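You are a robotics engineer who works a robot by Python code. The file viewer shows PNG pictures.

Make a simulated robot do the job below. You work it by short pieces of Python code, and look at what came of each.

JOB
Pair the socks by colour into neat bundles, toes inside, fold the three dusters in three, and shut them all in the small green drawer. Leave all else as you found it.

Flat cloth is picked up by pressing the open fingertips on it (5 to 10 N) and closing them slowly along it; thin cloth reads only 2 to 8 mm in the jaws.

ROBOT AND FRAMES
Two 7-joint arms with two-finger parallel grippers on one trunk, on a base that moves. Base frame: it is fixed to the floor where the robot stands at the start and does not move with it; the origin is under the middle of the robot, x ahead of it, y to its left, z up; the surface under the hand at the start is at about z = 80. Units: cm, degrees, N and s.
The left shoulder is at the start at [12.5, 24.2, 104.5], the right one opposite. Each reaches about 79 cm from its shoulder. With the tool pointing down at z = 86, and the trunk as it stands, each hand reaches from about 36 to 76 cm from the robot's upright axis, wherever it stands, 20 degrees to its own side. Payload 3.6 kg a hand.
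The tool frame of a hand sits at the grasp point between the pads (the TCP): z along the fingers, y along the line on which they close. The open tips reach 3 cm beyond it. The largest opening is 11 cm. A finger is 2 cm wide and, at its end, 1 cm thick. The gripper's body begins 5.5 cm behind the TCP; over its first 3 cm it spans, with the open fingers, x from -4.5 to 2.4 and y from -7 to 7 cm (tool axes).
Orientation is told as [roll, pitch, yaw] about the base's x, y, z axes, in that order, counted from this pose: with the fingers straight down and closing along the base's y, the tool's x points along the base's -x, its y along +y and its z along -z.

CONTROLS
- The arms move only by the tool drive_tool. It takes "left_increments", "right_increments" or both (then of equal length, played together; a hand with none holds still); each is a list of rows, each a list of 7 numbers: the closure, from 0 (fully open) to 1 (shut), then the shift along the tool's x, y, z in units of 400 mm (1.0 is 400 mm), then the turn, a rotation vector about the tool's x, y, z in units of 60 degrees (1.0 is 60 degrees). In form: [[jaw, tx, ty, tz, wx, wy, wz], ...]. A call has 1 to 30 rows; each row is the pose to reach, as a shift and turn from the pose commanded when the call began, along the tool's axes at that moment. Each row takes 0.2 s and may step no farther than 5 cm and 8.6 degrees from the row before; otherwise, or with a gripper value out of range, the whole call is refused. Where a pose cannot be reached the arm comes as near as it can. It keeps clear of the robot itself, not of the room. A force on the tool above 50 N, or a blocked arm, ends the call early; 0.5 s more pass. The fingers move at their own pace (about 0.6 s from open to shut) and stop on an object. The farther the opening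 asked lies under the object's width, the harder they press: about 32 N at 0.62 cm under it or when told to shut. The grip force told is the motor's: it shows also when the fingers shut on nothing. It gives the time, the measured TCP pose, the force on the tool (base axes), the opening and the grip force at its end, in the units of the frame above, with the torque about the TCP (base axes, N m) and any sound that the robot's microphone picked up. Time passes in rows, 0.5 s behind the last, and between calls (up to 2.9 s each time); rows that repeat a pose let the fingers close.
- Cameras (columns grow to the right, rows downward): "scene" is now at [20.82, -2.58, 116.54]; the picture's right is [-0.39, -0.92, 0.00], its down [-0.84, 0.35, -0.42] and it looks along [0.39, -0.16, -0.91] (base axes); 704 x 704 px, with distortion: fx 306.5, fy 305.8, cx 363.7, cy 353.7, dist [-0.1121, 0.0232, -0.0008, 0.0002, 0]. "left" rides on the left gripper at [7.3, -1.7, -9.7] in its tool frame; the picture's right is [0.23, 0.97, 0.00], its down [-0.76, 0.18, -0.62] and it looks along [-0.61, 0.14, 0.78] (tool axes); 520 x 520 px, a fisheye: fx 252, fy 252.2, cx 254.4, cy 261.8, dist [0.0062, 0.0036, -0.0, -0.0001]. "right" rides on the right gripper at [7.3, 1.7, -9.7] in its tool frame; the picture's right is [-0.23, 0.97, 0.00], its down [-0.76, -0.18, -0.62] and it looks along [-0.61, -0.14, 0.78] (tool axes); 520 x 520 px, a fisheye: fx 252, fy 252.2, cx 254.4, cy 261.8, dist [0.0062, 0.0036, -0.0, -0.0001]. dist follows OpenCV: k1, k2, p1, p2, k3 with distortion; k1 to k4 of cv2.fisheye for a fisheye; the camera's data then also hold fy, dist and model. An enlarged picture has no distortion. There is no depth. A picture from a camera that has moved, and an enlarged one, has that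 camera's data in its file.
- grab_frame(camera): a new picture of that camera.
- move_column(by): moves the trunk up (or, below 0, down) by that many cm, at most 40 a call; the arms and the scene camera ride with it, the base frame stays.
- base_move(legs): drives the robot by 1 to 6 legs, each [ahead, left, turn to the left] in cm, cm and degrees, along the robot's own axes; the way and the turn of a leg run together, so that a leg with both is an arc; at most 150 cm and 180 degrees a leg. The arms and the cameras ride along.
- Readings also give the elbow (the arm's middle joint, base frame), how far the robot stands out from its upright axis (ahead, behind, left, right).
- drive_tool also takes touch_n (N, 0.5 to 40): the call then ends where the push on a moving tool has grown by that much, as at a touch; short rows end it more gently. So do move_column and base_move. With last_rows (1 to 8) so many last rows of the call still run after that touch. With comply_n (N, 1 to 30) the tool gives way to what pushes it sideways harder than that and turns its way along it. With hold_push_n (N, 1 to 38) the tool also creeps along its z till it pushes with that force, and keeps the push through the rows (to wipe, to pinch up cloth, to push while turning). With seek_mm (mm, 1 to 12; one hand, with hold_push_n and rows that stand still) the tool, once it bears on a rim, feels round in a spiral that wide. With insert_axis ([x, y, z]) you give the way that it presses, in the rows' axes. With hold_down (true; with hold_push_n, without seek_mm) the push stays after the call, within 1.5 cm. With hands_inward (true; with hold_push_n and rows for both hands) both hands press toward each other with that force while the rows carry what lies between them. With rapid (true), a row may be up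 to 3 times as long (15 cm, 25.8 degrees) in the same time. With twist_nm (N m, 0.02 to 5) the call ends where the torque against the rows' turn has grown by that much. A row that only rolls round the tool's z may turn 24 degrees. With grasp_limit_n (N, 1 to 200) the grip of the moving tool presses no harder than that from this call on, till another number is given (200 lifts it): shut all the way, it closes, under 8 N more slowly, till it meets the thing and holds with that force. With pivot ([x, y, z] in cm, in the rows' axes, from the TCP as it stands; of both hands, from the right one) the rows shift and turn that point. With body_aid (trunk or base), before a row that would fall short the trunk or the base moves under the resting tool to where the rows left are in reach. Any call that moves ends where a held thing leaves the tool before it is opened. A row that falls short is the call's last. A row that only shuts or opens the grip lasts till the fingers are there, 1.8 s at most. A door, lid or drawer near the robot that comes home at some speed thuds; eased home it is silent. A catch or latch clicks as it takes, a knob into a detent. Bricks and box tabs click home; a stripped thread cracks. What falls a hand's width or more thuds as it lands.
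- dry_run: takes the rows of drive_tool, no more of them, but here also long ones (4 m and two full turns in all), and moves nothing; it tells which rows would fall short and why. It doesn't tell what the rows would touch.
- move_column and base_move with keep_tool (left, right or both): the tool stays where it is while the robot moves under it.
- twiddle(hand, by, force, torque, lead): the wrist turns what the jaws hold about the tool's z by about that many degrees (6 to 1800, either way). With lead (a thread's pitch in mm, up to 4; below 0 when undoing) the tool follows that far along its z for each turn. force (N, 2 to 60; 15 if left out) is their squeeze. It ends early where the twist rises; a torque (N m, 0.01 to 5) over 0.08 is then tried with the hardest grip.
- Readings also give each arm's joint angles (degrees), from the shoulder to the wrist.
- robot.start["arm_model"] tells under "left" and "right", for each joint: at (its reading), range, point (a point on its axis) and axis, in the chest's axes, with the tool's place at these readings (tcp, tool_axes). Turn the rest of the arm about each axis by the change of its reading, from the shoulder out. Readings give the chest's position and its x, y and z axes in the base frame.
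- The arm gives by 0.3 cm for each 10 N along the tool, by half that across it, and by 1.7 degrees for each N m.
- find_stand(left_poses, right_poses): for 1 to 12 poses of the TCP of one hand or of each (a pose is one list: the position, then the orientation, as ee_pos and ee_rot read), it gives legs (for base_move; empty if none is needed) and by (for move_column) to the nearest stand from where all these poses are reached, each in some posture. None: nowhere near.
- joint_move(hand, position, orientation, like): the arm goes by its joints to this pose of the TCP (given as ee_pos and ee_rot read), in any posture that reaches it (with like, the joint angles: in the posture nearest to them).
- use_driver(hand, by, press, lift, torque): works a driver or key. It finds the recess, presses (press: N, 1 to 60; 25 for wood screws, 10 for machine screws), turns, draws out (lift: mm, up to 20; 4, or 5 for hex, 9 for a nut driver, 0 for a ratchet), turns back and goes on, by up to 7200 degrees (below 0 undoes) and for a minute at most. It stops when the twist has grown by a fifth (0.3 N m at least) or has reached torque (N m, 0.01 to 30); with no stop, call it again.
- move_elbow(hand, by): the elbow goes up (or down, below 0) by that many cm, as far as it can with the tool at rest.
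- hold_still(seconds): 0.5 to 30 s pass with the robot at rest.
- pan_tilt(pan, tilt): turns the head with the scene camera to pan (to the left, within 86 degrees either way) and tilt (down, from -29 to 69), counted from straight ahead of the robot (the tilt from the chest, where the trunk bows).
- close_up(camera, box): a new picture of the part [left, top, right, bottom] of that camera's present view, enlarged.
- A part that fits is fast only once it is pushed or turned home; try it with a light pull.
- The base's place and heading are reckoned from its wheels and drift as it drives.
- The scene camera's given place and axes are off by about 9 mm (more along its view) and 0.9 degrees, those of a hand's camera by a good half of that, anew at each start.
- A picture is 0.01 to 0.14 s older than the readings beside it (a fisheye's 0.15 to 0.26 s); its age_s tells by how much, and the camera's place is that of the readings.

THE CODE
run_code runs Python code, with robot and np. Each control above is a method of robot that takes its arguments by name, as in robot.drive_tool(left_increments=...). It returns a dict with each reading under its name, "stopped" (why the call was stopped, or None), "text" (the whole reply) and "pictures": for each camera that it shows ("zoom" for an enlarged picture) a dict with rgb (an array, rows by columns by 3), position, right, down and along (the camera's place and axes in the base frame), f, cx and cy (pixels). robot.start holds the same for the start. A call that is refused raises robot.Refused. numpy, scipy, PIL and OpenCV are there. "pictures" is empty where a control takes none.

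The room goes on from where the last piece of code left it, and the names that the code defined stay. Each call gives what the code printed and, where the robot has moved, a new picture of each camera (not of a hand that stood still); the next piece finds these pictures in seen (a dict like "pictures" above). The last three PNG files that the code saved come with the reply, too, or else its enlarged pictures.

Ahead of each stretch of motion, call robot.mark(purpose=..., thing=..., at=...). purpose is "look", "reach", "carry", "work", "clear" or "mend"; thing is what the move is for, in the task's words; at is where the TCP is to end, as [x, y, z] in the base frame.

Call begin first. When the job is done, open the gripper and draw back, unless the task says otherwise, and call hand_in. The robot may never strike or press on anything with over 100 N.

Request:
begin()

```text
The code runs in /workdir/runs/start0.
clock: 0.0
left_ee_pos: [44.8, 1.99, 90.09]
left_ee_rot: [0.4, 0.1, 0.5]
left_contact_force: [0.0, 0.0, 0.0]
left_wrist_torque: [0.0, 0.0, 0.0]
left_grip_width: 11.0
left_grasp_force: 0.0
left_joint angles: [110.1, 17.3, -84.5, 109.4, -124.4, 117.3, -126.4]
left_elbow: [43.11, 30.69, 106.39]
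right_ee_pos: [38.89, -28.91, 88.75]
right_ee_rot: [0.4, -0.2, -0.2]
right_contact_force: [0.0, 0.0, 0.0]
right_wrist_torque: [0.0, 0.0, 0.0]
right_grip_width: 11.0
right_grasp_force: 0.2
right_joint angles: [-0.2, 141.5, 7.2, 138.4, -75.8, 52.0, -145.1]
right_elbow: [22.7, -43.3, 127.2]
trunk travel left (down, up): [-16.4, 59.9]
robot x, y, heading: [-0.34, 0.29, -0.2]
stands out: [51.0, 27.0, 36.0, 51.0]
chest position: [10.67, -0.01, 105.05]
chest axes: [[0.9554, 0.0, -0.2955], [0.0, 1.0, 0.0001], [0.2955, -0.0001, 0.9554]]
head pan, tilt: [-22.9, 65.0]
at 0 s; pictures: scene, right, left
```

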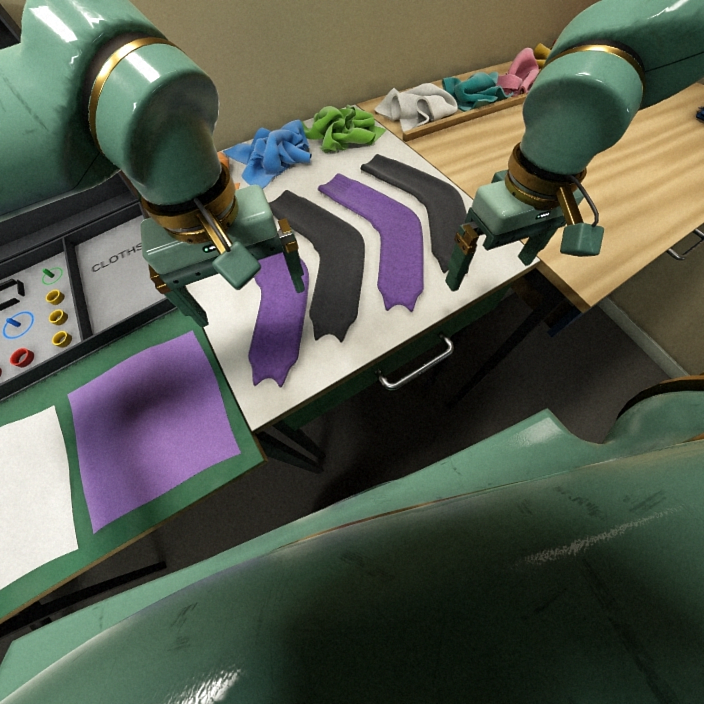

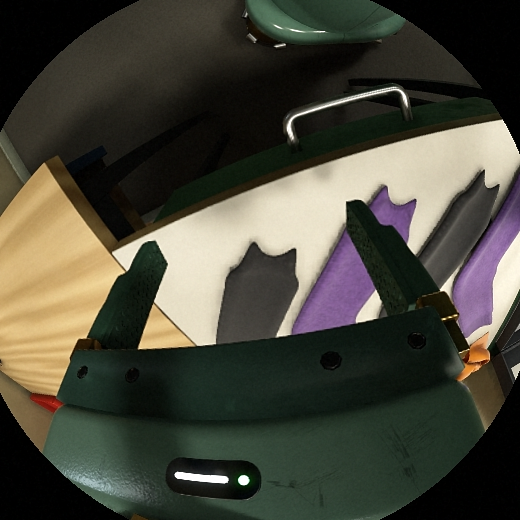

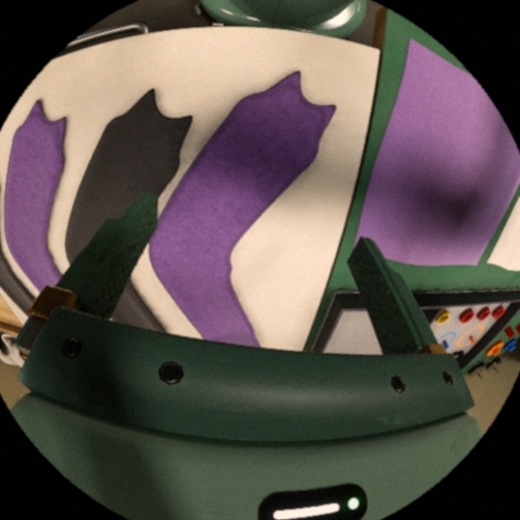

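```python
import json, numpy as np
s=robot.start
for k,v in s.items():
    if k not in('pictures','text'): print(k, v)
for k,p in s['pictures'].items():
    print(k,{a:(b if a!='rgb' else b.shape) for a,b in p.items()})
print([m for m in dir(robot) if not m.startswith('_')])
r=robot.close_up(camera='scene',box=[200,100,560,460])
print({a:(b if a!='rgb' else b.shape) for a,b in r['pictures']['zoom'].items()})
```

```text
stopped None
clock 0.0
left_ee_pos [44.8, 1.99, 90.09]
left_ee_rot [0.4, 0.1, 0.5]
left_contact_force [0.0, 0.0, 0.0]
left_wrist_torque [0.0, 0.0, 0.0]
left_grip_width 11.0
left_grasp_force 0.0
left_joint angles [110.1, 17.3, -84.5, 109.4, -124.4, 117.3, -126.4]
left_elbow [43.11, 30.69, 106.39]
right_ee_pos [38.89, -28.91, 88.75]
right_ee_rot [0.4, -0.2, -0.2]
right_contact_force [0.0, 0.0, 0.0]
right_wrist_torque [0.0, 0.0, 0.0]
right_grip_width 11.0
right_grasp_force 0.2
right_joint angles [-0.2, 141.5, 7.2, 138.4, -75.8, 52.0, -145.1]
right_elbow [22.7, -43.3, 127.2]
trunk travel left (down, up) [-16.4, 59.9]
robot x, y, heading [-0.34, 0.29, -0.2]
stands out [51.0, 27.0, 36.0, 51.0]
chest position [10.67, -0.01, 105.05]
chest axes [[0.9554, 0.0, -0.2955], [0.0, 1.0, 0.0001], [0.2955, -0.0001, 0.9554]]
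head pan, tilt [-22.9, 65.0]
arm_model {'left': {'at': [110.12, 17.25, -84.54, 109.39, -124.44, 117.28, -126.39], 'range': [[-66.0, 170.0], [-23.0, 147.0], [-147.0, 147.0], [2.0, 144.0], [-164.0, 164.0], [-164.0, 164.0], [-172.0, 172.0]], 'point': [[1.93, 17.38, 0.01], [1.93, 24.18, 0.01], [10.32, 26.96, 3.09], [30.61, 30.66, 10.83], [32.69, 21.39, 12.58], [31.38, 1.9, 13.97], [32.99, 1.93, 8.71]], 'axis': [[0.0, -1.0, 0.0001], [-0.3446, 0.0001, 0.9387], [-0.8965, -0.2966, -0.3291], [0.3696, -0.0909, -0.9247], [0.0671, 0.9952, -0.0711], [0.5144, 0.5168, 0.6843], [-0.2935, -0.0059, 0.9559]], 'slides': [False, False, False, False, False, False, False], 'tcp': [36.96, 2.01, -4.19], 'tool_axes': [[-0.9559, -0.0086, -0.2936], [-0.0099, 0.9999, 0.0031], [0.2935, 0.0059, -0.9559]]}, 'right': {'at': [-0.24, 141.51, 7.18, 138.36, -75.84, 51.99, -145.06], 'range': [[-66.0, 170.0], [-23.0, 147.0], [-147.0, 147.0], [2.0, 144.0], [-164.0, 164.0], [-164.0, 164.0], [-172.0, 172.0]], 'point': [[1.93, -17.36, 0.01], [1.93, -24.16, 0.01], [1.95, -29.98, 7.34], [4.91, -43.29, 24.65], [13.13, -39.4, 21.4], [26.01, -29.02, 10.91], [27.66, -28.98, 5.66]], 'axis': [[0.0, -1.0, 0.0001], [-1.0, 0.0, 0.0036], [0.0028, -0.6223, 0.7828], [-0.1228, 0.7767, 0.6178], [0.6574, 0.5301, -0.5356], [-0.3215, 0.7154, -0.6204], [0.3002, 0.0069, -0.9538]], 'slides': [False, False, False, False, False, False, False], 'tcp': [31.71, -28.88, -7.22], 'tool_axes': [[-0.9539, 0.0044, -0.3002], [0.0021, 1.0, 0.0079], [0.3002, 0.0069, -0.9538]]}}
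scene {'position': array([ 20.82,  -2.58, 116.54]), 'right': array([-3.889e-01, -9.213e-01,  1.000e-04]), 'down': array([-0.8356,  0.3526, -0.4213]), 'along': array([ 0.3881, -0.1639, -0.9069]), 'f': 306.5, 'cx': 363.7, 'cy': 353.7, 'fy': 305.8, 'dist': array([-0.1121,  0.0232, -0.0008,  0.0002,  0.    ]), 'model': 'radial', 'age_s': 0.043, 'rgb': (704, 704, 3)}
right {'position': array([ 31.48, -27.18,  98.49]), 'right': array([0.2322, 0.9726, 0.0085]), 'down': array([ 0.758 , -0.1864,  0.625 ]), 'along': array([ 0.6095, -0.1387, -0.7805]), 'f': 252.0, 'cx': 254.4, 'cy': 261.8, 'fy': 252.2, 'dist': array([ 0.0062,  0.0036, -0.    , -0.0001]), 'model': 'fisheye', 'age_s': 0.194, 'rgb': (520, 520, 3)}
left {'position': array([37.58,  0.21, 99.82]), 'right': array([-0.2347,  0.9721,  0.0072]), 'down': array([0.7619, 0.1794, 0.6224]), 'along': array([ 0.6037,  0.1516, -0.7827]), 'f': 252.0, 'cx': 254.4, 'cy': 261.8, 'fy': 252.2, 'dist': array([ 0.0062,  0.0036, -0.    , -0.0001]), 'model': 'fisheye', 'age_s': 0.207, 'rgb': (520, 520, 3)}
['Refused', 'start']
{'position': array([ 20.82,  -2.58, 116.54]), 'right': array([-3.889e-01, -9.213e-01,  1.000e-04]), 'down': array([-0.8356,  0.3526, -0.4213]), 'along': array([ 0.3881, -0.1639, -0.9069]), 'f': 536.6, 'cx': 318.5, 'cy': 502.1, 'age_s': 0.043, 'rgb': (704, 704, 3)}
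at 0 s; pictures: 002_zoom.png
```

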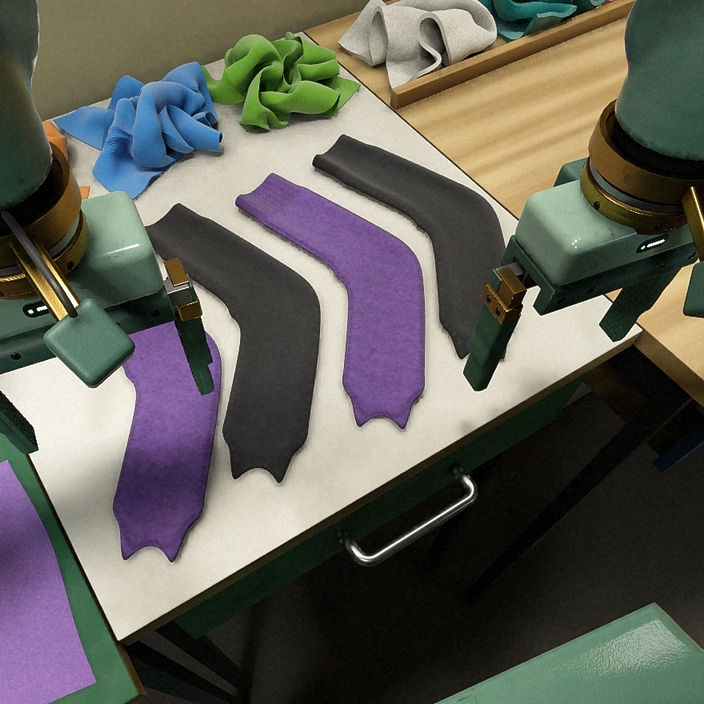

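```python
from PIL import Image
import cv2
def save(p,name):
    Image.fromarray(p['rgb'] if isinstance(p,dict) else p).save(name)
P={}
P['s0']=s['pictures']['scene'];P['l0']=s['pictures']['left'];P['r0']=s['pictures']['right']
robot.mark(purpose='look',thing='dusters and drawer',at=[44.8,2,90])
r=robot.pan_tilt(pan=45,tilt=45)
print(r['text'])
P['s1']=r['pictures'].get('scene') or robot.grab_frame(camera='scene')['pictures']['scene']
```

```text
clock: 1.8
left_ee_pos: [44.8, 1.99, 90.09]
left_ee_rot: [0.3, 0.1, 0.5]
left_contact_force: [0.0, 0.1, -0.1]
left_wrist_torque: [-0.02, 0.0, 0.0]
left_grip_width: 11.0
left_grasp_force: 0.0
left_joint angles: [110.1, 17.3, -84.5, 109.4, -124.4, 117.3, -126.4]
left_elbow: [43.11, 30.69, 106.39]
right_ee_pos: [38.89, -28.9, 88.75]
right_ee_rot: [0.4, -0.3, -0.2]
right_contact_force: [0.0, 0.1, -0.1]
right_wrist_torque: [-0.01, 0.0, 0.0]
right_grip_width: 11.0
right_grasp_force: 0.0
right_joint angles: [-0.2, 141.5, 7.2, 138.4, -75.8, 52.0, -145.1]
right_elbow: [22.7, -43.3, 127.2]
trunk travel left (down, up): [-16.4, 59.9]
robot x, y, heading: [-0.34, 0.29, -0.2]
stands out: [51.0, 27.0, 36.0, 51.0]
chest position: [10.67, -0.01, 105.05]
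chest axes: [[0.9554, 0.0, -0.2955], [0.0, 1.0, 0.0001], [0.2955, -0.0001, 0.9554]]
head pan, tilt: [44.9, 44.9]
at 2 s; pictures: scene
```

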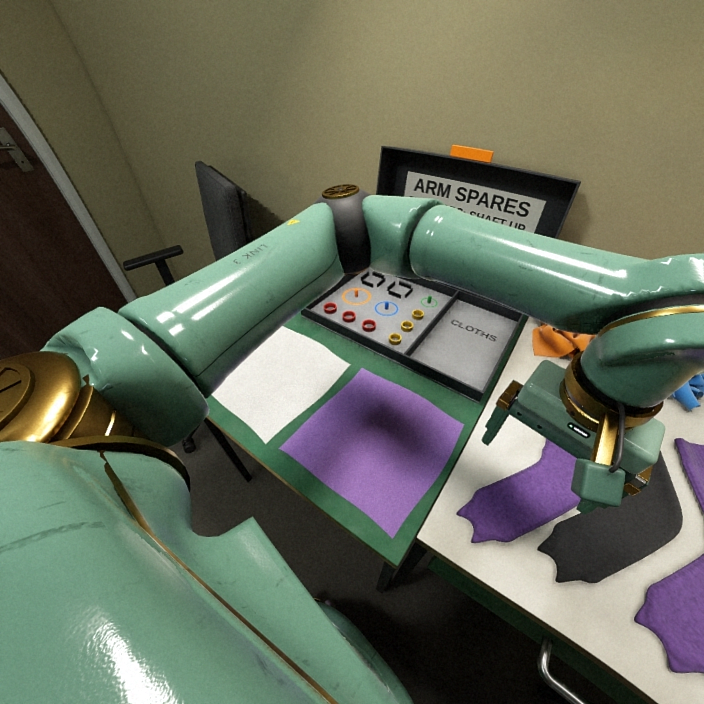

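```python
r=robot.close_up(camera='scene',box=[180,130,600,550]); save(r['pictures']['zoom'],'a.png')
r=robot.pan_tilt(pan=-50,tilt=40)
P['s2']=r['pictures']['scene']
```

```text
Traceback (most recent call last):
  File "code3", line 3, in <module>
    P['s2']=r['pictures']['scene']
            ~~~~~~~~~~~~~^^^^^^^^^
KeyError: 'scene'
at 4 s; pictures: scene, a.png
```

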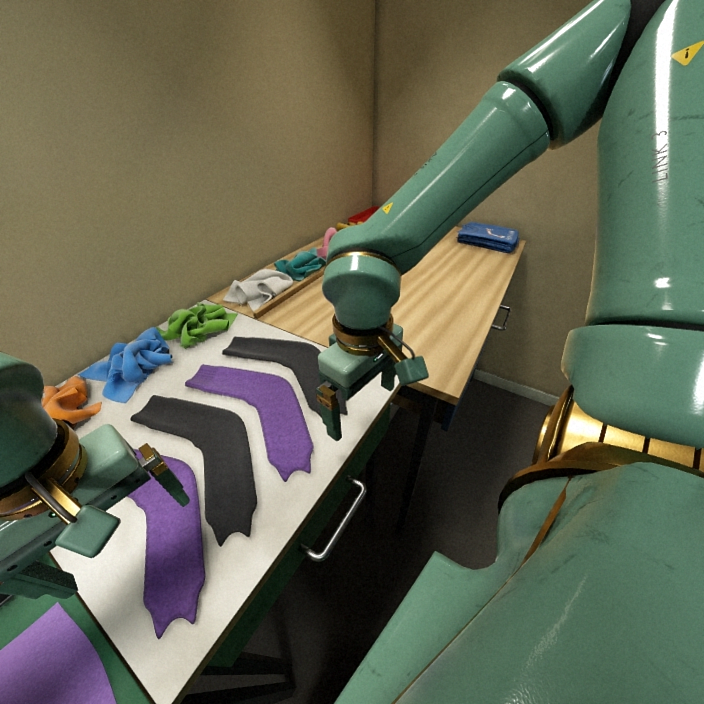

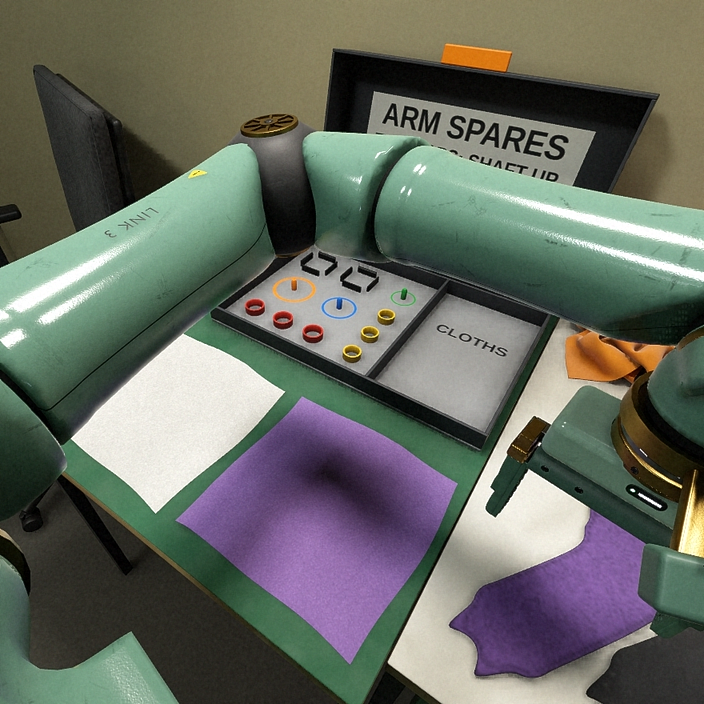

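```python
P['s2']=seen['scene']
lib = r'''
import numpy as np, cv2
from PIL import Image
from scipy.spatial.transform import Rotation as Rot, Slerp
def proj(p,X):
    X=np.asarray(X,float); sh=X.shape[:-1]
    d=X.reshape(-1,3)-p['position']
    x=d@p['right'];y=d@p['down'];z=d@p['along']
    m=p.get('model'); fy=p.get('fy',p['f'])
    if m=='fisheye':
        r=np.hypot(x,y)+1e-12; th=np.arctan2(r,z);k=p['dist']
        td=th*(1+k[0]*th**2+k[1]*th**4+k[2]*th**6+k[3]*th**8)
        u=p['f']*td*x/r+p['cx'];v=fy*td*y/r+p['cy']
    else:
        bad=z<1e-3; z=np.where(bad,1e-3,z)
        a=x/z;b=y/z
        if m=='radial':
            k1,k2,p1,p2,k3=p['dist'];r2=a*a+b*b
            f=1+k1*r2+k2*r2**2+k3*r2**3
            a,b=a*f+2*p1*a*b+p2*(r2+2*a*a),b*f+p1*(r2+2*b*b)+2*p2*a*b
        u=p['f']*a+p['cx'];v=fy*b+p['cy']
        u=np.where(bad,-1e4,u)
    return np.stack([u,v],-1).reshape(sh+(2,))
def ray(p,uv):
    uv=np.asarray(uv,float).reshape(-1,2); m=p.get('model'); fy=p.get('fy',p['f'])
    a=(uv[:,0]-p['cx'])/p['f'];b=(uv[:,1]-p['cy'])/fy
    if m=='fisheye':
        td=np.hypot(a,b)+1e-12;th=td.copy();k=p['dist']
        for i in range(20): th=td/(1+k[0]*th**2+k[1]*th**4+k[2]*th**6+k[3]*th**8)
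        v=np.stack([np.sin(th)*a/td,np.sin(th)*b/td,np.cos(th)],1)
    else:
        if m=='radial':
            k1,k2,p1,p2,k3=p['dist'];a0,b0=a.copy(),b.copy()
            for i in range(50):
                r2=a*a+b*b;f=1+k1*r2+k2*r2**2+k3*r2**3
                a,b=(a0-2*p1*a*b-p2*(r2+2*a*a))/f,(b0-p1*(r2+2*b*b)-2*p2*a*b)/f
        v=np.stack([a,b,np.ones_like(a)],1)
    v=v@np.array([p['right'],p['down'],p['along']])
    return v/np.linalg.norm(v,axis=1,keepdims=True)
def onz(p,uv,z=80.):
    d=ray(p,uv);t=(z-p['position'][2])/d[:,2]
    return np.squeeze(p['position']+d*t[:,None])
def tri(obs):
    A=np.zeros((3,3));b=np.zeros(3);L=[]
    for p,uv in obs:
        d=ray(p,uv)[0];M=np.eye(3)-np.outer(d,d);A+=M;b+=M@p['position'];L.append((M,p['position']))
    X=np.linalg.solve(A,b)
    return X,[round(float(np.linalg.norm(M@(X-o))),2) for M,o in L]
def top(p,xr=(25,90),yr=(-45,25),z=80.,s=12,grid=5,name=None,gain=1.0):
    xs=xr[1]-(np.arange(int((xr[1]-xr[0])*s))+.5)/s; ys=yr[1]-(np.arange(int((yr[1]-yr[0])*s))+.5)/s
    Y,X=np.meshgrid(ys,xs);uv=proj(p,np.stack([X,Y,np.full_like(X,z)],-1)).astype(np.float32)
    im=cv2.remap(p['rgb'],uv[...,0],uv[...,1],cv2.INTER_CUBIC)
    if gain!=1: im=(255*(im/255.)**(1/gain)).astype(np.uint8)
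    if grid:
        o=im.copy()
        for x in np.arange(np.ceil(xr[0]/grid)*grid,xr[1],grid):
            r=int((xr[1]-x)*s);cv2.line(o,(0,r),(o.shape[1],r),(255,255,0),1)
        for y in np.arange(np.ceil(yr[0]/grid)*grid,yr[1],grid):
            c=int((yr[1]-y)*s);cv2.line(o,(c,0),(c,o.shape[0]),(255,255,0),1)
        im=cv2.addWeighted(o,.3,im,.7,0)
        for x in np.arange(np.ceil(xr[0]/grid)*grid,xr[1],grid):
            cv2.putText(im,'%d'%x,(2,int((xr[1]-x)*s)-2),0,.42,(255,40,40),1,cv2.LINE_AA)
        for y in np.arange(np.ceil(yr[0]/grid)*grid,yr[1],grid):
            cv2.putText(im,'%d'%y,(int((yr[1]-y)*s)+2,12),0,.42,(255,40,40),1,cv2.LINE_AA)
    if name: Image.fromarray(im).save(name)
    return im
R0=np.diag([-1.,1.,-1.])
def rpy2R(r): return Rot.from_euler('xyz',r,degrees=True).as_matrix()@R0
def R2rpy(R): return Rot.from_matrix(R@R0.T).as_euler('xyz',degrees=True)
'''
open('lib.py','w').write(lib); exec(lib)
top(P['s0'],xr=(20,95),yr=(-50,25),name='a.png')
top(P['s2'],xr=(20,95),yr=(-50,25),name='b.png')
print(rpy2R([0.4,0.1,0.5]), P['l0']['position'])
```

```text
[[-0.9999604  -0.00871414 -0.00180614]
 [-0.00872652  0.99993766  0.00696576]
 [ 0.00174533  0.00698125 -0.99997411]] [37.58  0.21 99.82]
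at 4 s; pictures: a.png, b.png
```

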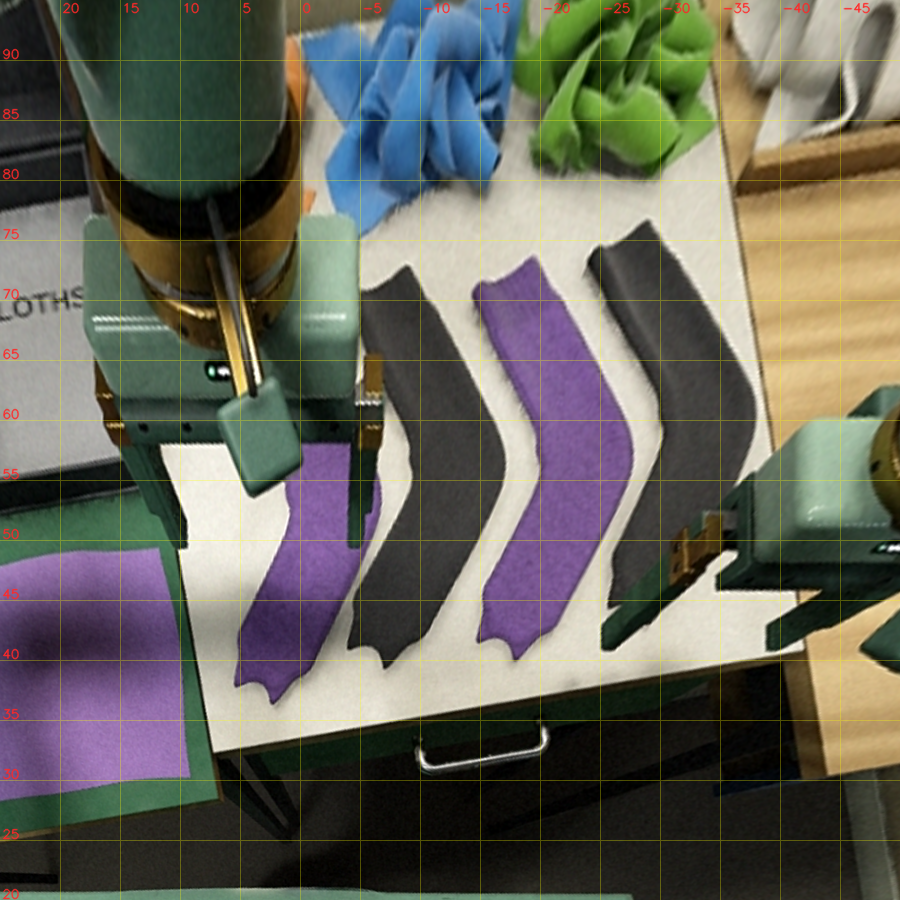

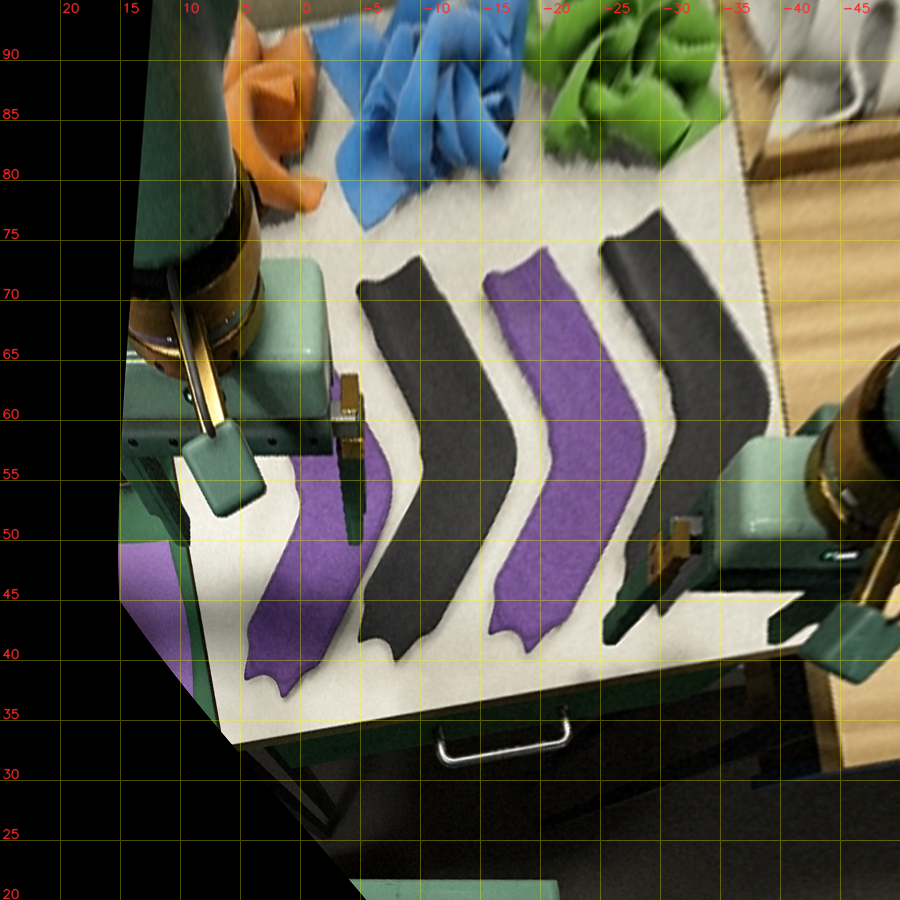

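```python
a=top(P['l0'],xr=(25,75),yr=(-35,25),s=10)
b=top(P['r0'],xr=(25,75),yr=(-55,5),s=10)
save(np.hstack([a,b]),'a.png')
r=robot.close_up(camera='scene',box=[20,280,260,520]); save(r['pictures']['zoom'],'b.png')
r=robot.close_up(camera='scene',box=[150,380,440,670]); save(r['pictures']['zoom'],'c.png')
```

```text
at 4 s; pictures: a.png, b.png, c.png
```

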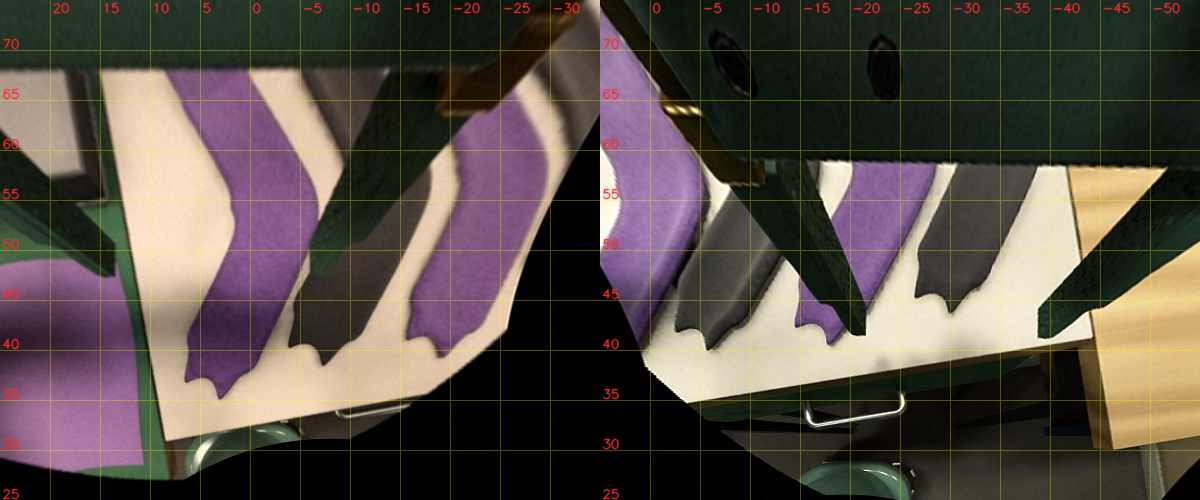

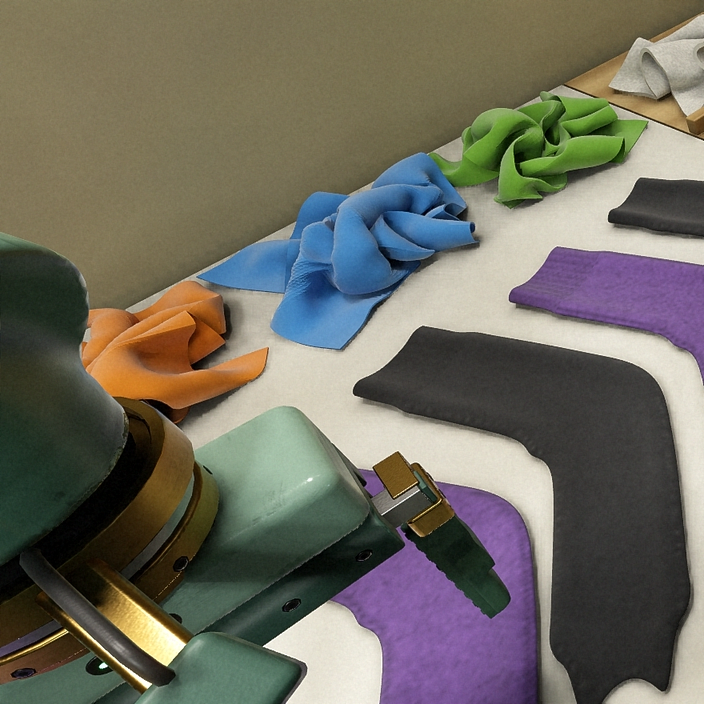

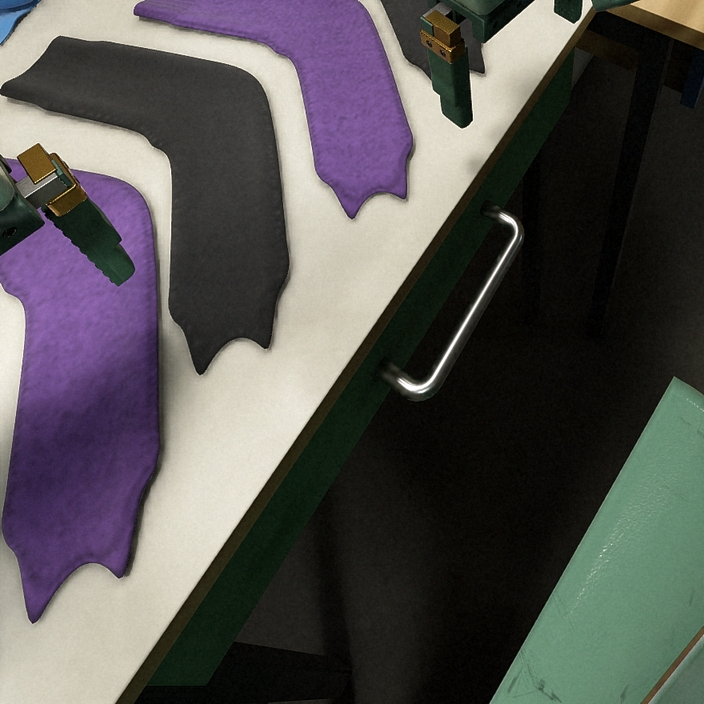

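```python
def br(im,g=2.2): return (255*(im/255.)**(1/g)).astype(np.uint8)
def crop(p,box,k=3,g=1,step=20):
    im=p['rgb'] if isinstance(p,dict) else p
    l,t,r,b=box
    c=cv2.resize(im[t:b,l:r],None,fx=k,fy=k,interpolation=cv2.INTER_CUBIC)
    if g!=1:c=br(c,g)
    c=c.copy()
    for x in range(int(np.ceil(l/step))*step,r,step):
        X=int((x-l+.5)*k);cv2.line(c,(X,0),(X,8),(255,255,0),1);cv2.putText(c,str(x),(X-10,20),0,.35,(255,255,0),1,cv2.LINE_AA)
    for y in range(int(np.ceil(t/step))*step,b,step):
        Y=int((y-t+.5)*k);cv2.line(c,(0,Y),(8,Y),(255,255,0),1);cv2.putText(c,str(y),(10,Y+4),0,.35,(255,255,0),1,cv2.LINE_AA)
    return c
save(crop(P['r0'],(0,0,520,300),2,2.2),'a.png')
save(crop(P['s0'],(150,220,704,560),2,2.2),'b.png')
save(crop(P['l0'],(0,0,520,200),2,2.2),'c.png')
print(tri([(P['s0'],(251,432)),(P['l0'],(379,48))]))
print(tri([(P['s0'],(539,262)),(P['r0'],(112,252))]))
print(tri([(P['s0'],(412,311)),(P['r0'],(386,185)),(P['l0'],(39,99))]))
print(tri([(P['s0'],(342,341)),(P['r0'],(484,170)),(P['l0'],(153,89))]))
print(tri([(P['r0'],(484,170)),(P['l0'],(153,89))]))
print(tri([(P['s0'],(281,386)),(P['l0'],(298,71))]))
```

```text
(array([31.54525248,  7.04880654, 82.26569276]), [0.35, 0.35])
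(array([ 49.36773725, -58.65196756,  64.08980303]), [0.26, 0.26])
(array([ 39.55948653, -18.06037645,  80.9198102 ]), [0.36, 0.52, 0.45])
(array([38.89118409, -7.04965365, 81.11650633]), [0.13, 0.6, 0.5])
(array([38.94701051, -7.00978395, 81.15949112]), [0.54, 0.54])
(array([35.40322178,  2.28403433, 82.32047309]), [0.38, 0.38])
at 4 s; pictures: a.png, b.png, c.png
```

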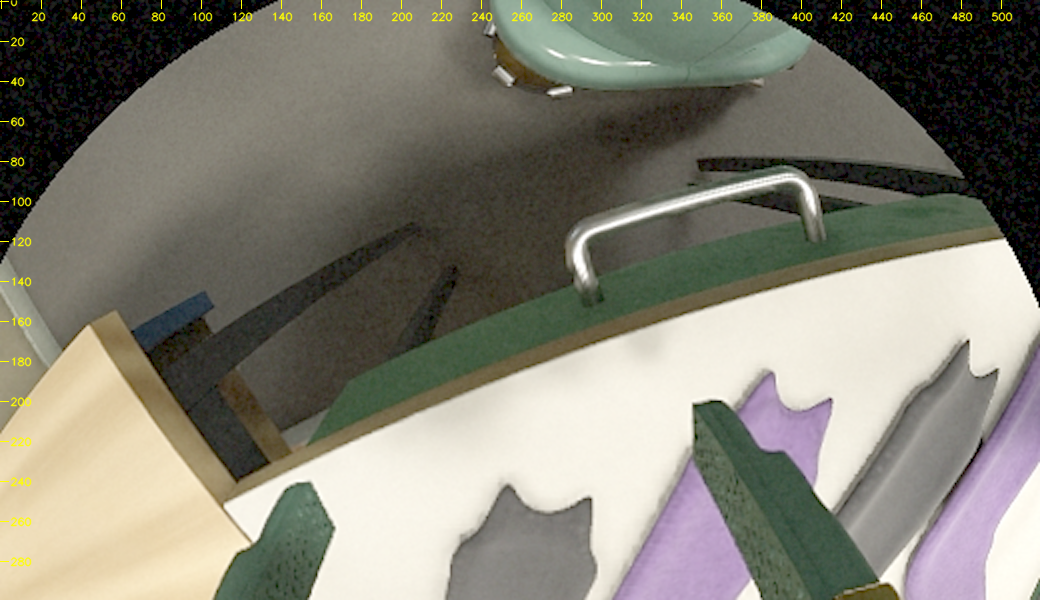

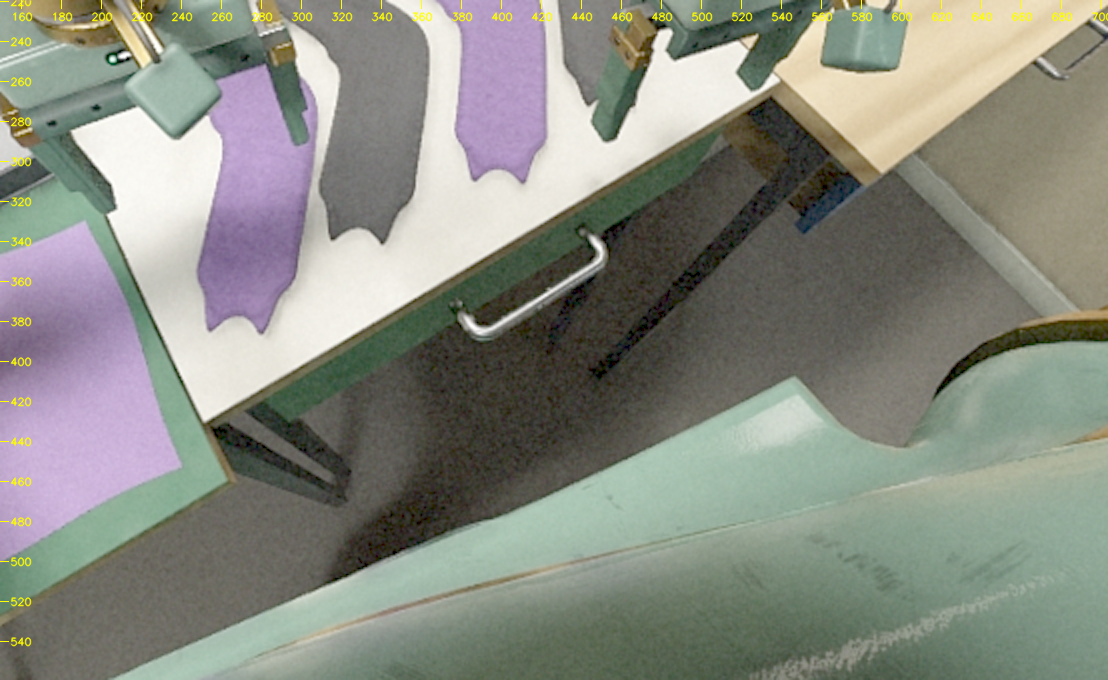

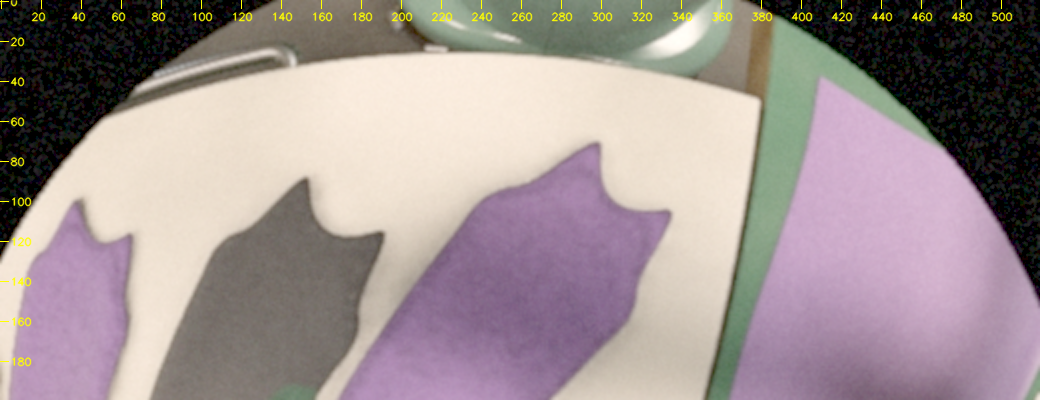

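```python
r0,s0,l0=P['r0'],P['s0'],P['l0']
print('wood leg foot',onz(r0,(208,113),0),onz(s0,(448,405),0))
print('white right leg foot',onz(r0,(227,133),0),onz(s0,(425,392),0))
print('left legs',onz(r0,(349,81),0),onz(s0,(322,470),0),onz(r0,(345,92),0),onz(s0,(324,457),0))
print('wheel',onz(r0,(280,46),3),onz(r0,(250,38),3),onz(r0,(244,15),3),onz(r0,(378,41),3))
for z in(10,15,20):print('base front',z,onz(r0,[(280,42),(340,43),(380,38),(250,18)],z).round(1).tolist())
print('handle L',tri([(r0,(397,86)),(s0,(391,386))]),'R',tri([(r0,(288,116)),(s0,(450,349))]))
print('handle root L',tri([(r0,(408,118)),(s0,(378,372))]),'R',tri([(r0,(296,149)),(s0,(440,335))]))
print('front bottom L',tri([(r0,(490,99)),(s0,(297,429))]),'R',tri([(r0,(174,190)),(s0,(497,304))]))
print('wood corner',tri([(r0,(43,163)),(s0,(588,305))]))
for pos in ([55,0,83],[70,0,83],[75,15,83],[80,10,83],[36,10,83],[30,15,83]):
    print(pos,robot.find_stand(left_poses=[pos+[0,0,0]]))
```

```text
wood leg foot [ 35.40019907 -44.99109953   0.        ] [ 37.25001975 -45.50892176   0.        ]
white right leg foot [ 45.05922378 -40.25218098   0.        ] [ 45.64072812 -39.58986594   0.        ]
left legs [33.18458111  9.38981701  0.        ] [33.66629655  8.37993809  0.        ] [37.41335151  7.09979033  0.        ] [37.72386771  6.1000273   0.        ]
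wheel [ 17.00950831 -13.9682993    3.        ] [ 11.90360229 -23.19705122   3.        ] [  2.63094969 -23.03047975   3.        ] [17.70572452 22.68796789  3.        ]
base front 10 [[16.7, -14.6, 10.0], [19.3, 4.9, 10.0], [17.6, 20.0, 10.0], [6.3, -21.8, 10.0]]
base front 15 [[17.5, -15.3, 15.0], [19.9, 3.1, 15.0], [18.4, 17.4, 15.0], [7.7, -22.1, 15.0]]
base front 20 [[18.4, -16.0, 20.0], [20.6, 1.3, 20.0], [19.1, 14.7, 20.0], [9.1, -22.4, 20.0]]
handle L (array([ 32.80378331, -12.20576845,  72.86295224]), [0.18, 0.18]) R (array([ 35.07084472, -24.15034128,  71.61011066]), [0.25, 0.25])
handle root L (array([ 35.99702962, -11.24772836,  72.92922686]), [0.2, 0.2]) R (array([ 38.56141674, -24.04178899,  71.13874231]), [0.11, 0.11])
front bottom L (array([32.9745003 ,  3.10183279, 72.13534458]), [0.5, 0.5]) R (array([ 41.85846885, -40.87226757,  66.00028661]), [0.33, 0.33])
wood corner (array([ 30.38900767, -43.71670077,  81.33955213]), [0.99, 0.99])
[55, 0, 83] {'stopped': None, 'text': 'legs: []\nby: -10.0', 'legs': [], 'by': -10.0, 'pictures': {}}
[70, 0, 83] {'stopped': None, 'text': 'legs: [[7.5, -7.5, 0.0], [0.0, 0.0, -15.0]]\nby: 0.0', 'legs': [[7.5, -7.5, 0.0], [0.0, 0.0, -15.0]], 'by': 0.0, 'pictures': {}}
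[75, 15, 83] {'stopped': None, 'text': 'legs: [[15.0, -15.0, 0.0]]\nby: 0.0', 'legs': [[15.0, -15.0, 0.0]], 'by': 0.0, 'pictures': {}}
[80, 10, 83] {'stopped': None, 'text': 'legs: [[15.0, -15.0, 0.0], [0.0, 0.0, -15.0]]\nby: 0.0', 'legs': [[15.0, -15.0, 0.0], [0.0, 0.0, -15.0]], 'by': 0.0, 'pictures': {}}
[36, 10, 83] {'stopped': None, 'text': 'legs: []\nby: 0.0', 'legs': [], 'by': 0.0, 'pictures': {}}
[30, 15, 83] {'stopped': None, 'text': 'legs: []\nby: 10.0', 'legs': [], 'by': 10.0, 'pictures': {}}
at 4 s; pictures: scene
```

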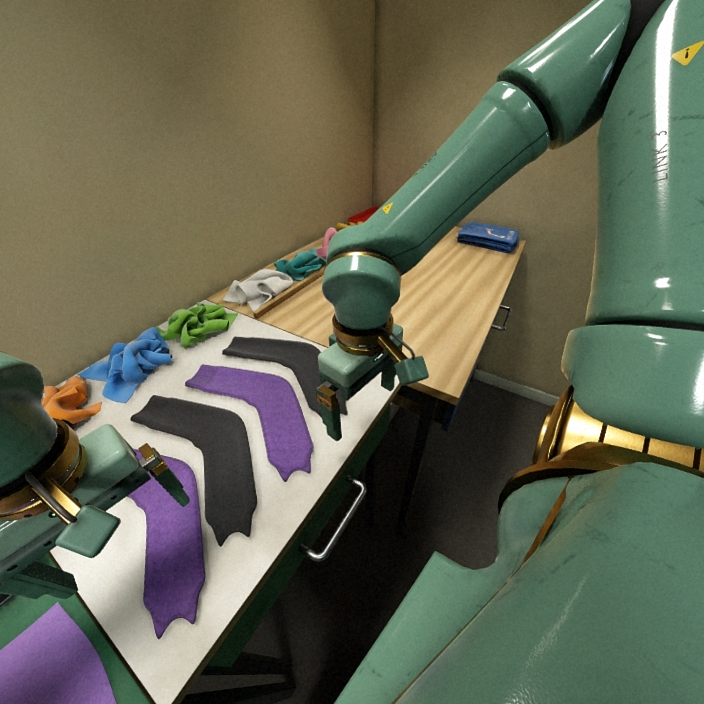

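```python
for z in (80,81):
    print(z,'s0 FL',onz(s0,(251.5,431),z).round(1),'FR',onz(s0,(539,262),z).round(1),'BR',onz(s0,(355,104),z).round(1))
    print('   l0 FL',onz(l0,(379,49),z).round(1),'r0 FR',onz(r0,(111.5,252),z).round(1), 'r0 edge',onz(r0,[(300,166),(500,120)],z).round(1).tolist())
lib2=r'''
AM=robot.start['arm_model']
def fk(h,q):
    m=AM[h];R=np.eye(3);t=np.zeros(3);pts=[];axs=[]
    for i in range(7):
        p=np.array(m['point'][i]);a=np.array(m['axis'][i]);a=a/np.linalg.norm(a)
        pts.append(R@p+t);axs.append(R@a)
        Ri=Rot.from_rotvec(a*np.radians(q[i]-m['at'][i])).as_matrix()
        t=t+R@(p-Ri@p);R=R@Ri
    return R@np.array(m['tcp'])+t,R@np.array(m['tool_axes']).T,np.array(pts),np.array(axs)
def ik(h,pos,R,q0,cp,cA,it=120,mid=0.02):
    cA=np.array(cA);p=cA@(np.array(pos,float)-cp);Rt=cA@R
    rg=np.array(AM[h]['range']);q=np.array(q0,float)
    for k in range(it):
        x,Rc,pts,axs=fk(h,q)
        e=np.r_[p-x,20*Rot.from_matrix(Rt@Rc.T).as_rotvec()]
        if np.linalg.norm(e)<0.03:break
        J=np.vstack([np.cross(axs,x-pts).T,20*axs.T])
        free=np.ones(7,bool)
        for j in range(3):
            Jf=J*free;dq=Jf.T@np.linalg.solve(Jf@Jf.T+4*np.eye(6),e)
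            n=np.degrees(dq);hit=((q<=rg[:,0]+2)&(n<0))|((q>=rg[:,1]-2)&(n>0))
            if not (hit&free).any():break
            free&=~hit
        m=np.abs(n).max()
        if m>12:n*=12/m
        q=np.clip(q+n,rg[:,0]+2,rg[:,1]-2)
    return q,np.linalg.norm(e)
'''
open('lib2.py','w').write(lib2);exec(lib2)
cp=np.array(s['chest position']);cA=np.array(s['chest axes'])
for h in('left','right'):
    x,R,pts,axs=fk(h,s[h+'_joint angles']);print(cA.T@x+cp,R2rpy(cA.T@R));print((pts@cA+cp).round(1))
# reach map, left hand tool down at z=84
for pitch in (0,-30):
  print('pitch',pitch)
  for x in range(85,25,-5):
    row=''
    for y in range(30,-25,-5):
        q,e=ik('left',[x,y,84],rpy2R([0,pitch,0]),s['left_joint angles'],cp,cA)
        q2,e2=ik('left',[x,y,84],rpy2R([0,pitch,-90]),s['left_joint angles'],cp,cA)
        q3,e3=ik('left',[x,y,84],rpy2R([0,pitch,90]),s['left_joint angles'],cp,cA)
        row+=' '+('#' if e<.2 else '.')+('-' if e2<.2 else '.')+('+' if e3<.2 else '.')
    print(x,row)
print(rpy2R([0,-30,0])[:,2])
```

```text
80 s0 FL [32.2  7.2 80. ] FR [ 40.5 -41.6  80. ] BR [ 98.  -32.9  80. ]
   l0 FL [30.9  8.4 80. ] r0 FR [ 41.2 -44.2  80. ] r0 edge [[37.7, -25.0, 80.0], [34.8, -4.0, 80.0]]
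81 s0 FL [31.9  7.  81. ] FR [ 40.  -40.5  81. ] BR [ 95.9 -32.1  81. ]
   l0 FL [31.2  8.  81. ] r0 FR [ 40.7 -43.3  81. ] r0 edge [[37.4, -25.1, 81.0], [34.6, -5.3, 81.0]]
[44.73860148  2.02228746 90.13627545] [0.31992747 0.1713407  0.52508358]
[[ 12.5  17.4 104.5]
 [ 12.5  24.2 104.5]
 [ 21.4  27.  105. ]
 [ 43.1  30.7 106.3]
 [ 45.6  21.4 107.4]
 [ 44.8   1.9 109.1]
 [ 44.8   1.9 103.6]]
[ 38.81113885 -28.86652344  88.79359956] [ 0.43281559 -0.27580586 -0.2085792 ]
[[ 12.5 -17.4 104.5]
 [ 12.5 -24.2 104.5]
 [ 14.7 -30.  111.5]
 [ 22.6 -43.3 127.1]
 [ 29.5 -39.4 121.6]
 [ 38.7 -29.  107.8]
 [ 38.7 -29.  102.3]]
pitch 0
85  ... ... ... ... ... ... ... ... ... ... ...
80  ... ... ... ... ... ... ... ... ... ... ...
75  ... ... ... ... ... ... ... ... ... ... ...
70  ..+ ..+ ..+ ..+ ..+ ... ... ... ... ... ...
65  ..+ ..+ #.+ #.+ #.+ #.+ #.+ #.+ ... ... ...
60  #.+ #.+ #.+ #.+ #.+ #.+ #.+ #.+ #.+ ... ...
55  #.+ #.+ #.+ #.+ #.+ #.+ #.+ #.+ #.+ #.+ ...
50  #.+ #.+ #.+ #.+ #.+ #.+ #.+ #.+ #.+ #.+ ...
45  #.+ #.+ #.+ #.+ #.+ #.+ #.+ #.+ #.+ #.+ ...
40  #.+ #.+ #.+ #.+ #.+ #.+ #.+ #.+ #.+ #.+ ...
35  ... ... ... ... #.+ #.+ #.+ #.+ #.+ #.+ ...
30  ... ... ... ... ... #-+ #-+ #-+ #.+ #.+ ...
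pitch -30
85  ... ... ... ... ... ... ... ... ... ... ...
80  ... #.. #.. #.. #.. ... ... ... ... ... ...
75  #.. #.. #.. #.. #.. #.. #.. ... ... ... ...
70  #.+ #.+ #.+ #.. #.. #.. #.. #.. #.. ... ...
65  #.+ #.+ #.+ #.+ #.+ #.+ #.. #.. #.. ... ...
60  #.+ #.+ #.+ #.+ #.+ #.+ #.+ #.. #.. #.. ...
55  #.+ #.+ #.+ #.+ #.+ #.+ #.+ #.+ #.. #.. ...
50  #.+ #.+ #.+ #.+ #.+ #.+ #.+ #.+ #.. #.. ...
45  ..+ ..+ ..+ #.+ #.+ #.+ #.+ #.+ #.. #.. ...
40  ..+ ..+ ..+ ..+ ..+ #.+ #-+ #-+ #-. #-. ...
35  ... ... ..+ ..+ ..+ ..+ #-+ #-+ #-. .-. .-.
30  ... ... ... ..+ ..+ ..+ #.+ #-+ #-. .-. .-.
[ 0.5        0.        -0.8660254]
at 4 s; pictures: none, as the robot has not moved
```

```python
robot.mark(purpose='reach',thing='socks',at=[49.5,-13.5,90])
r=robot.base_move(legs=[[3.9,-23.4,9.9]])
print(r['text'])
r=robot.pan_tilt(pan=0,tilt=42)
print(r['head pan, tilt'])
```

```text
clock: 6.1
left_ee_pos: [49.82, -12.97, 90.11]
left_ee_rot: [0.3, 0.2, 10.6]
left_contact_force: [0.1, -0.1, -0.1]
left_wrist_torque: [0.02, 0.02, -0.01]
left_grip_width: 11.0
left_grasp_force: 0.0
left_joint angles: [110.1, 17.3, -84.6, 109.3, -124.4, 117.3, -126.5]
left_elbow: [43.1, 14.9, 106.39]
right_ee_pos: [49.43, -44.47, 88.78]
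right_ee_rot: [0.4, -0.2, 9.9]
right_contact_force: [-0.2, 0.0, 0.0]
right_wrist_torque: [0.01, -0.02, 0.0]
right_grip_width: 11.0
right_grasp_force: 0.0
right_joint angles: [-0.2, 141.5, 7.1, 138.3, -75.8, 52.1, -145.2]
right_elbow: [35.91, -61.51, 127.21]
trunk travel left (down, up): [-16.4, 59.9]
robot x, y, heading: [6.53, -22.83, 10.1]
stands out: [51.0, 30.0, 36.0, 51.0]
chest position: [16.57, -20.94, 105.07]
chest axes: [[0.9406, 0.1676, -0.2954], [-0.1755, 0.9845, -0.0001], [0.2908, 0.052, 0.9554]]
head pan, tilt: [-50.0, 40.0]
[-0.1, 42.1]
at 8 s; pictures: scene, right, left
```

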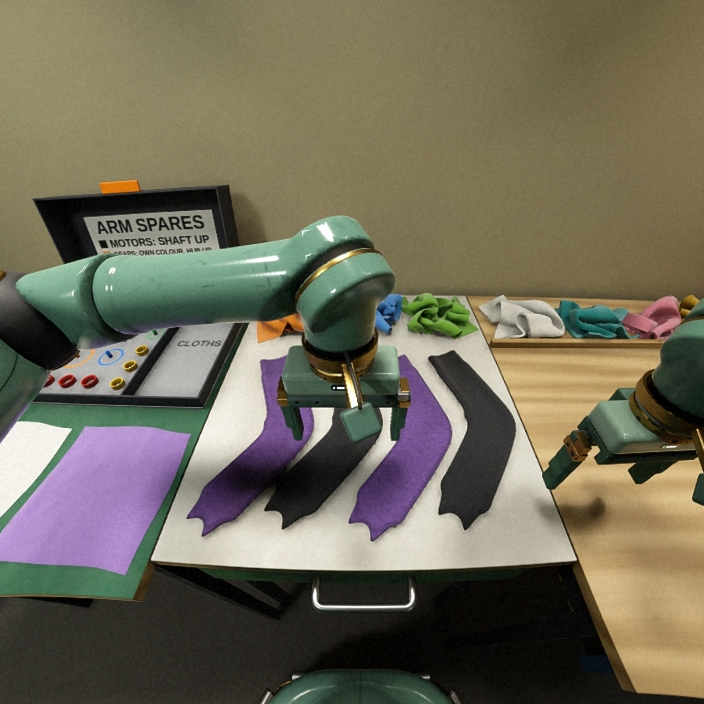

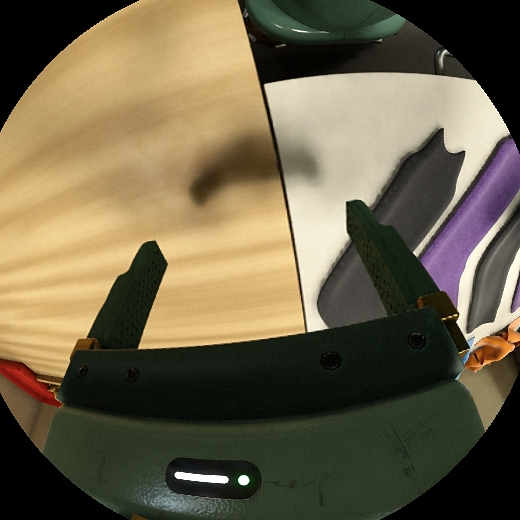

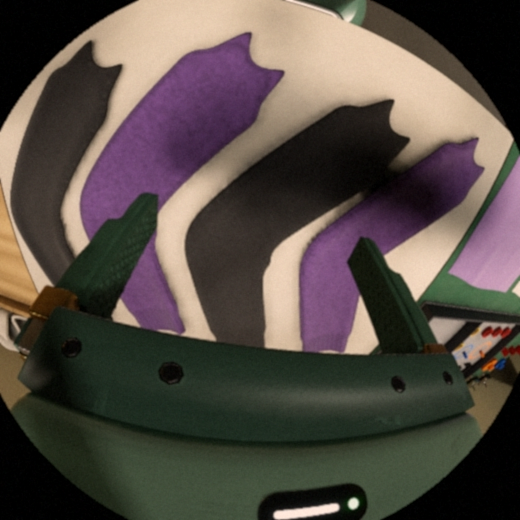

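```python
P['s3']=seen['scene'];P['l1']=seen['left'];P['r1']=seen['right']
save(crop(P['s3'],(140,280,600,630),2.5,1.3),'a.png')
save(crop(P['l1'],(0,0,520,380),2.2,1.3),'b.png')
save(crop(P['r1'],(100,0,520,380),2.5,1.3),'c.png')
```

```text
at 8 s; pictures: a.png, b.png, c.png
```

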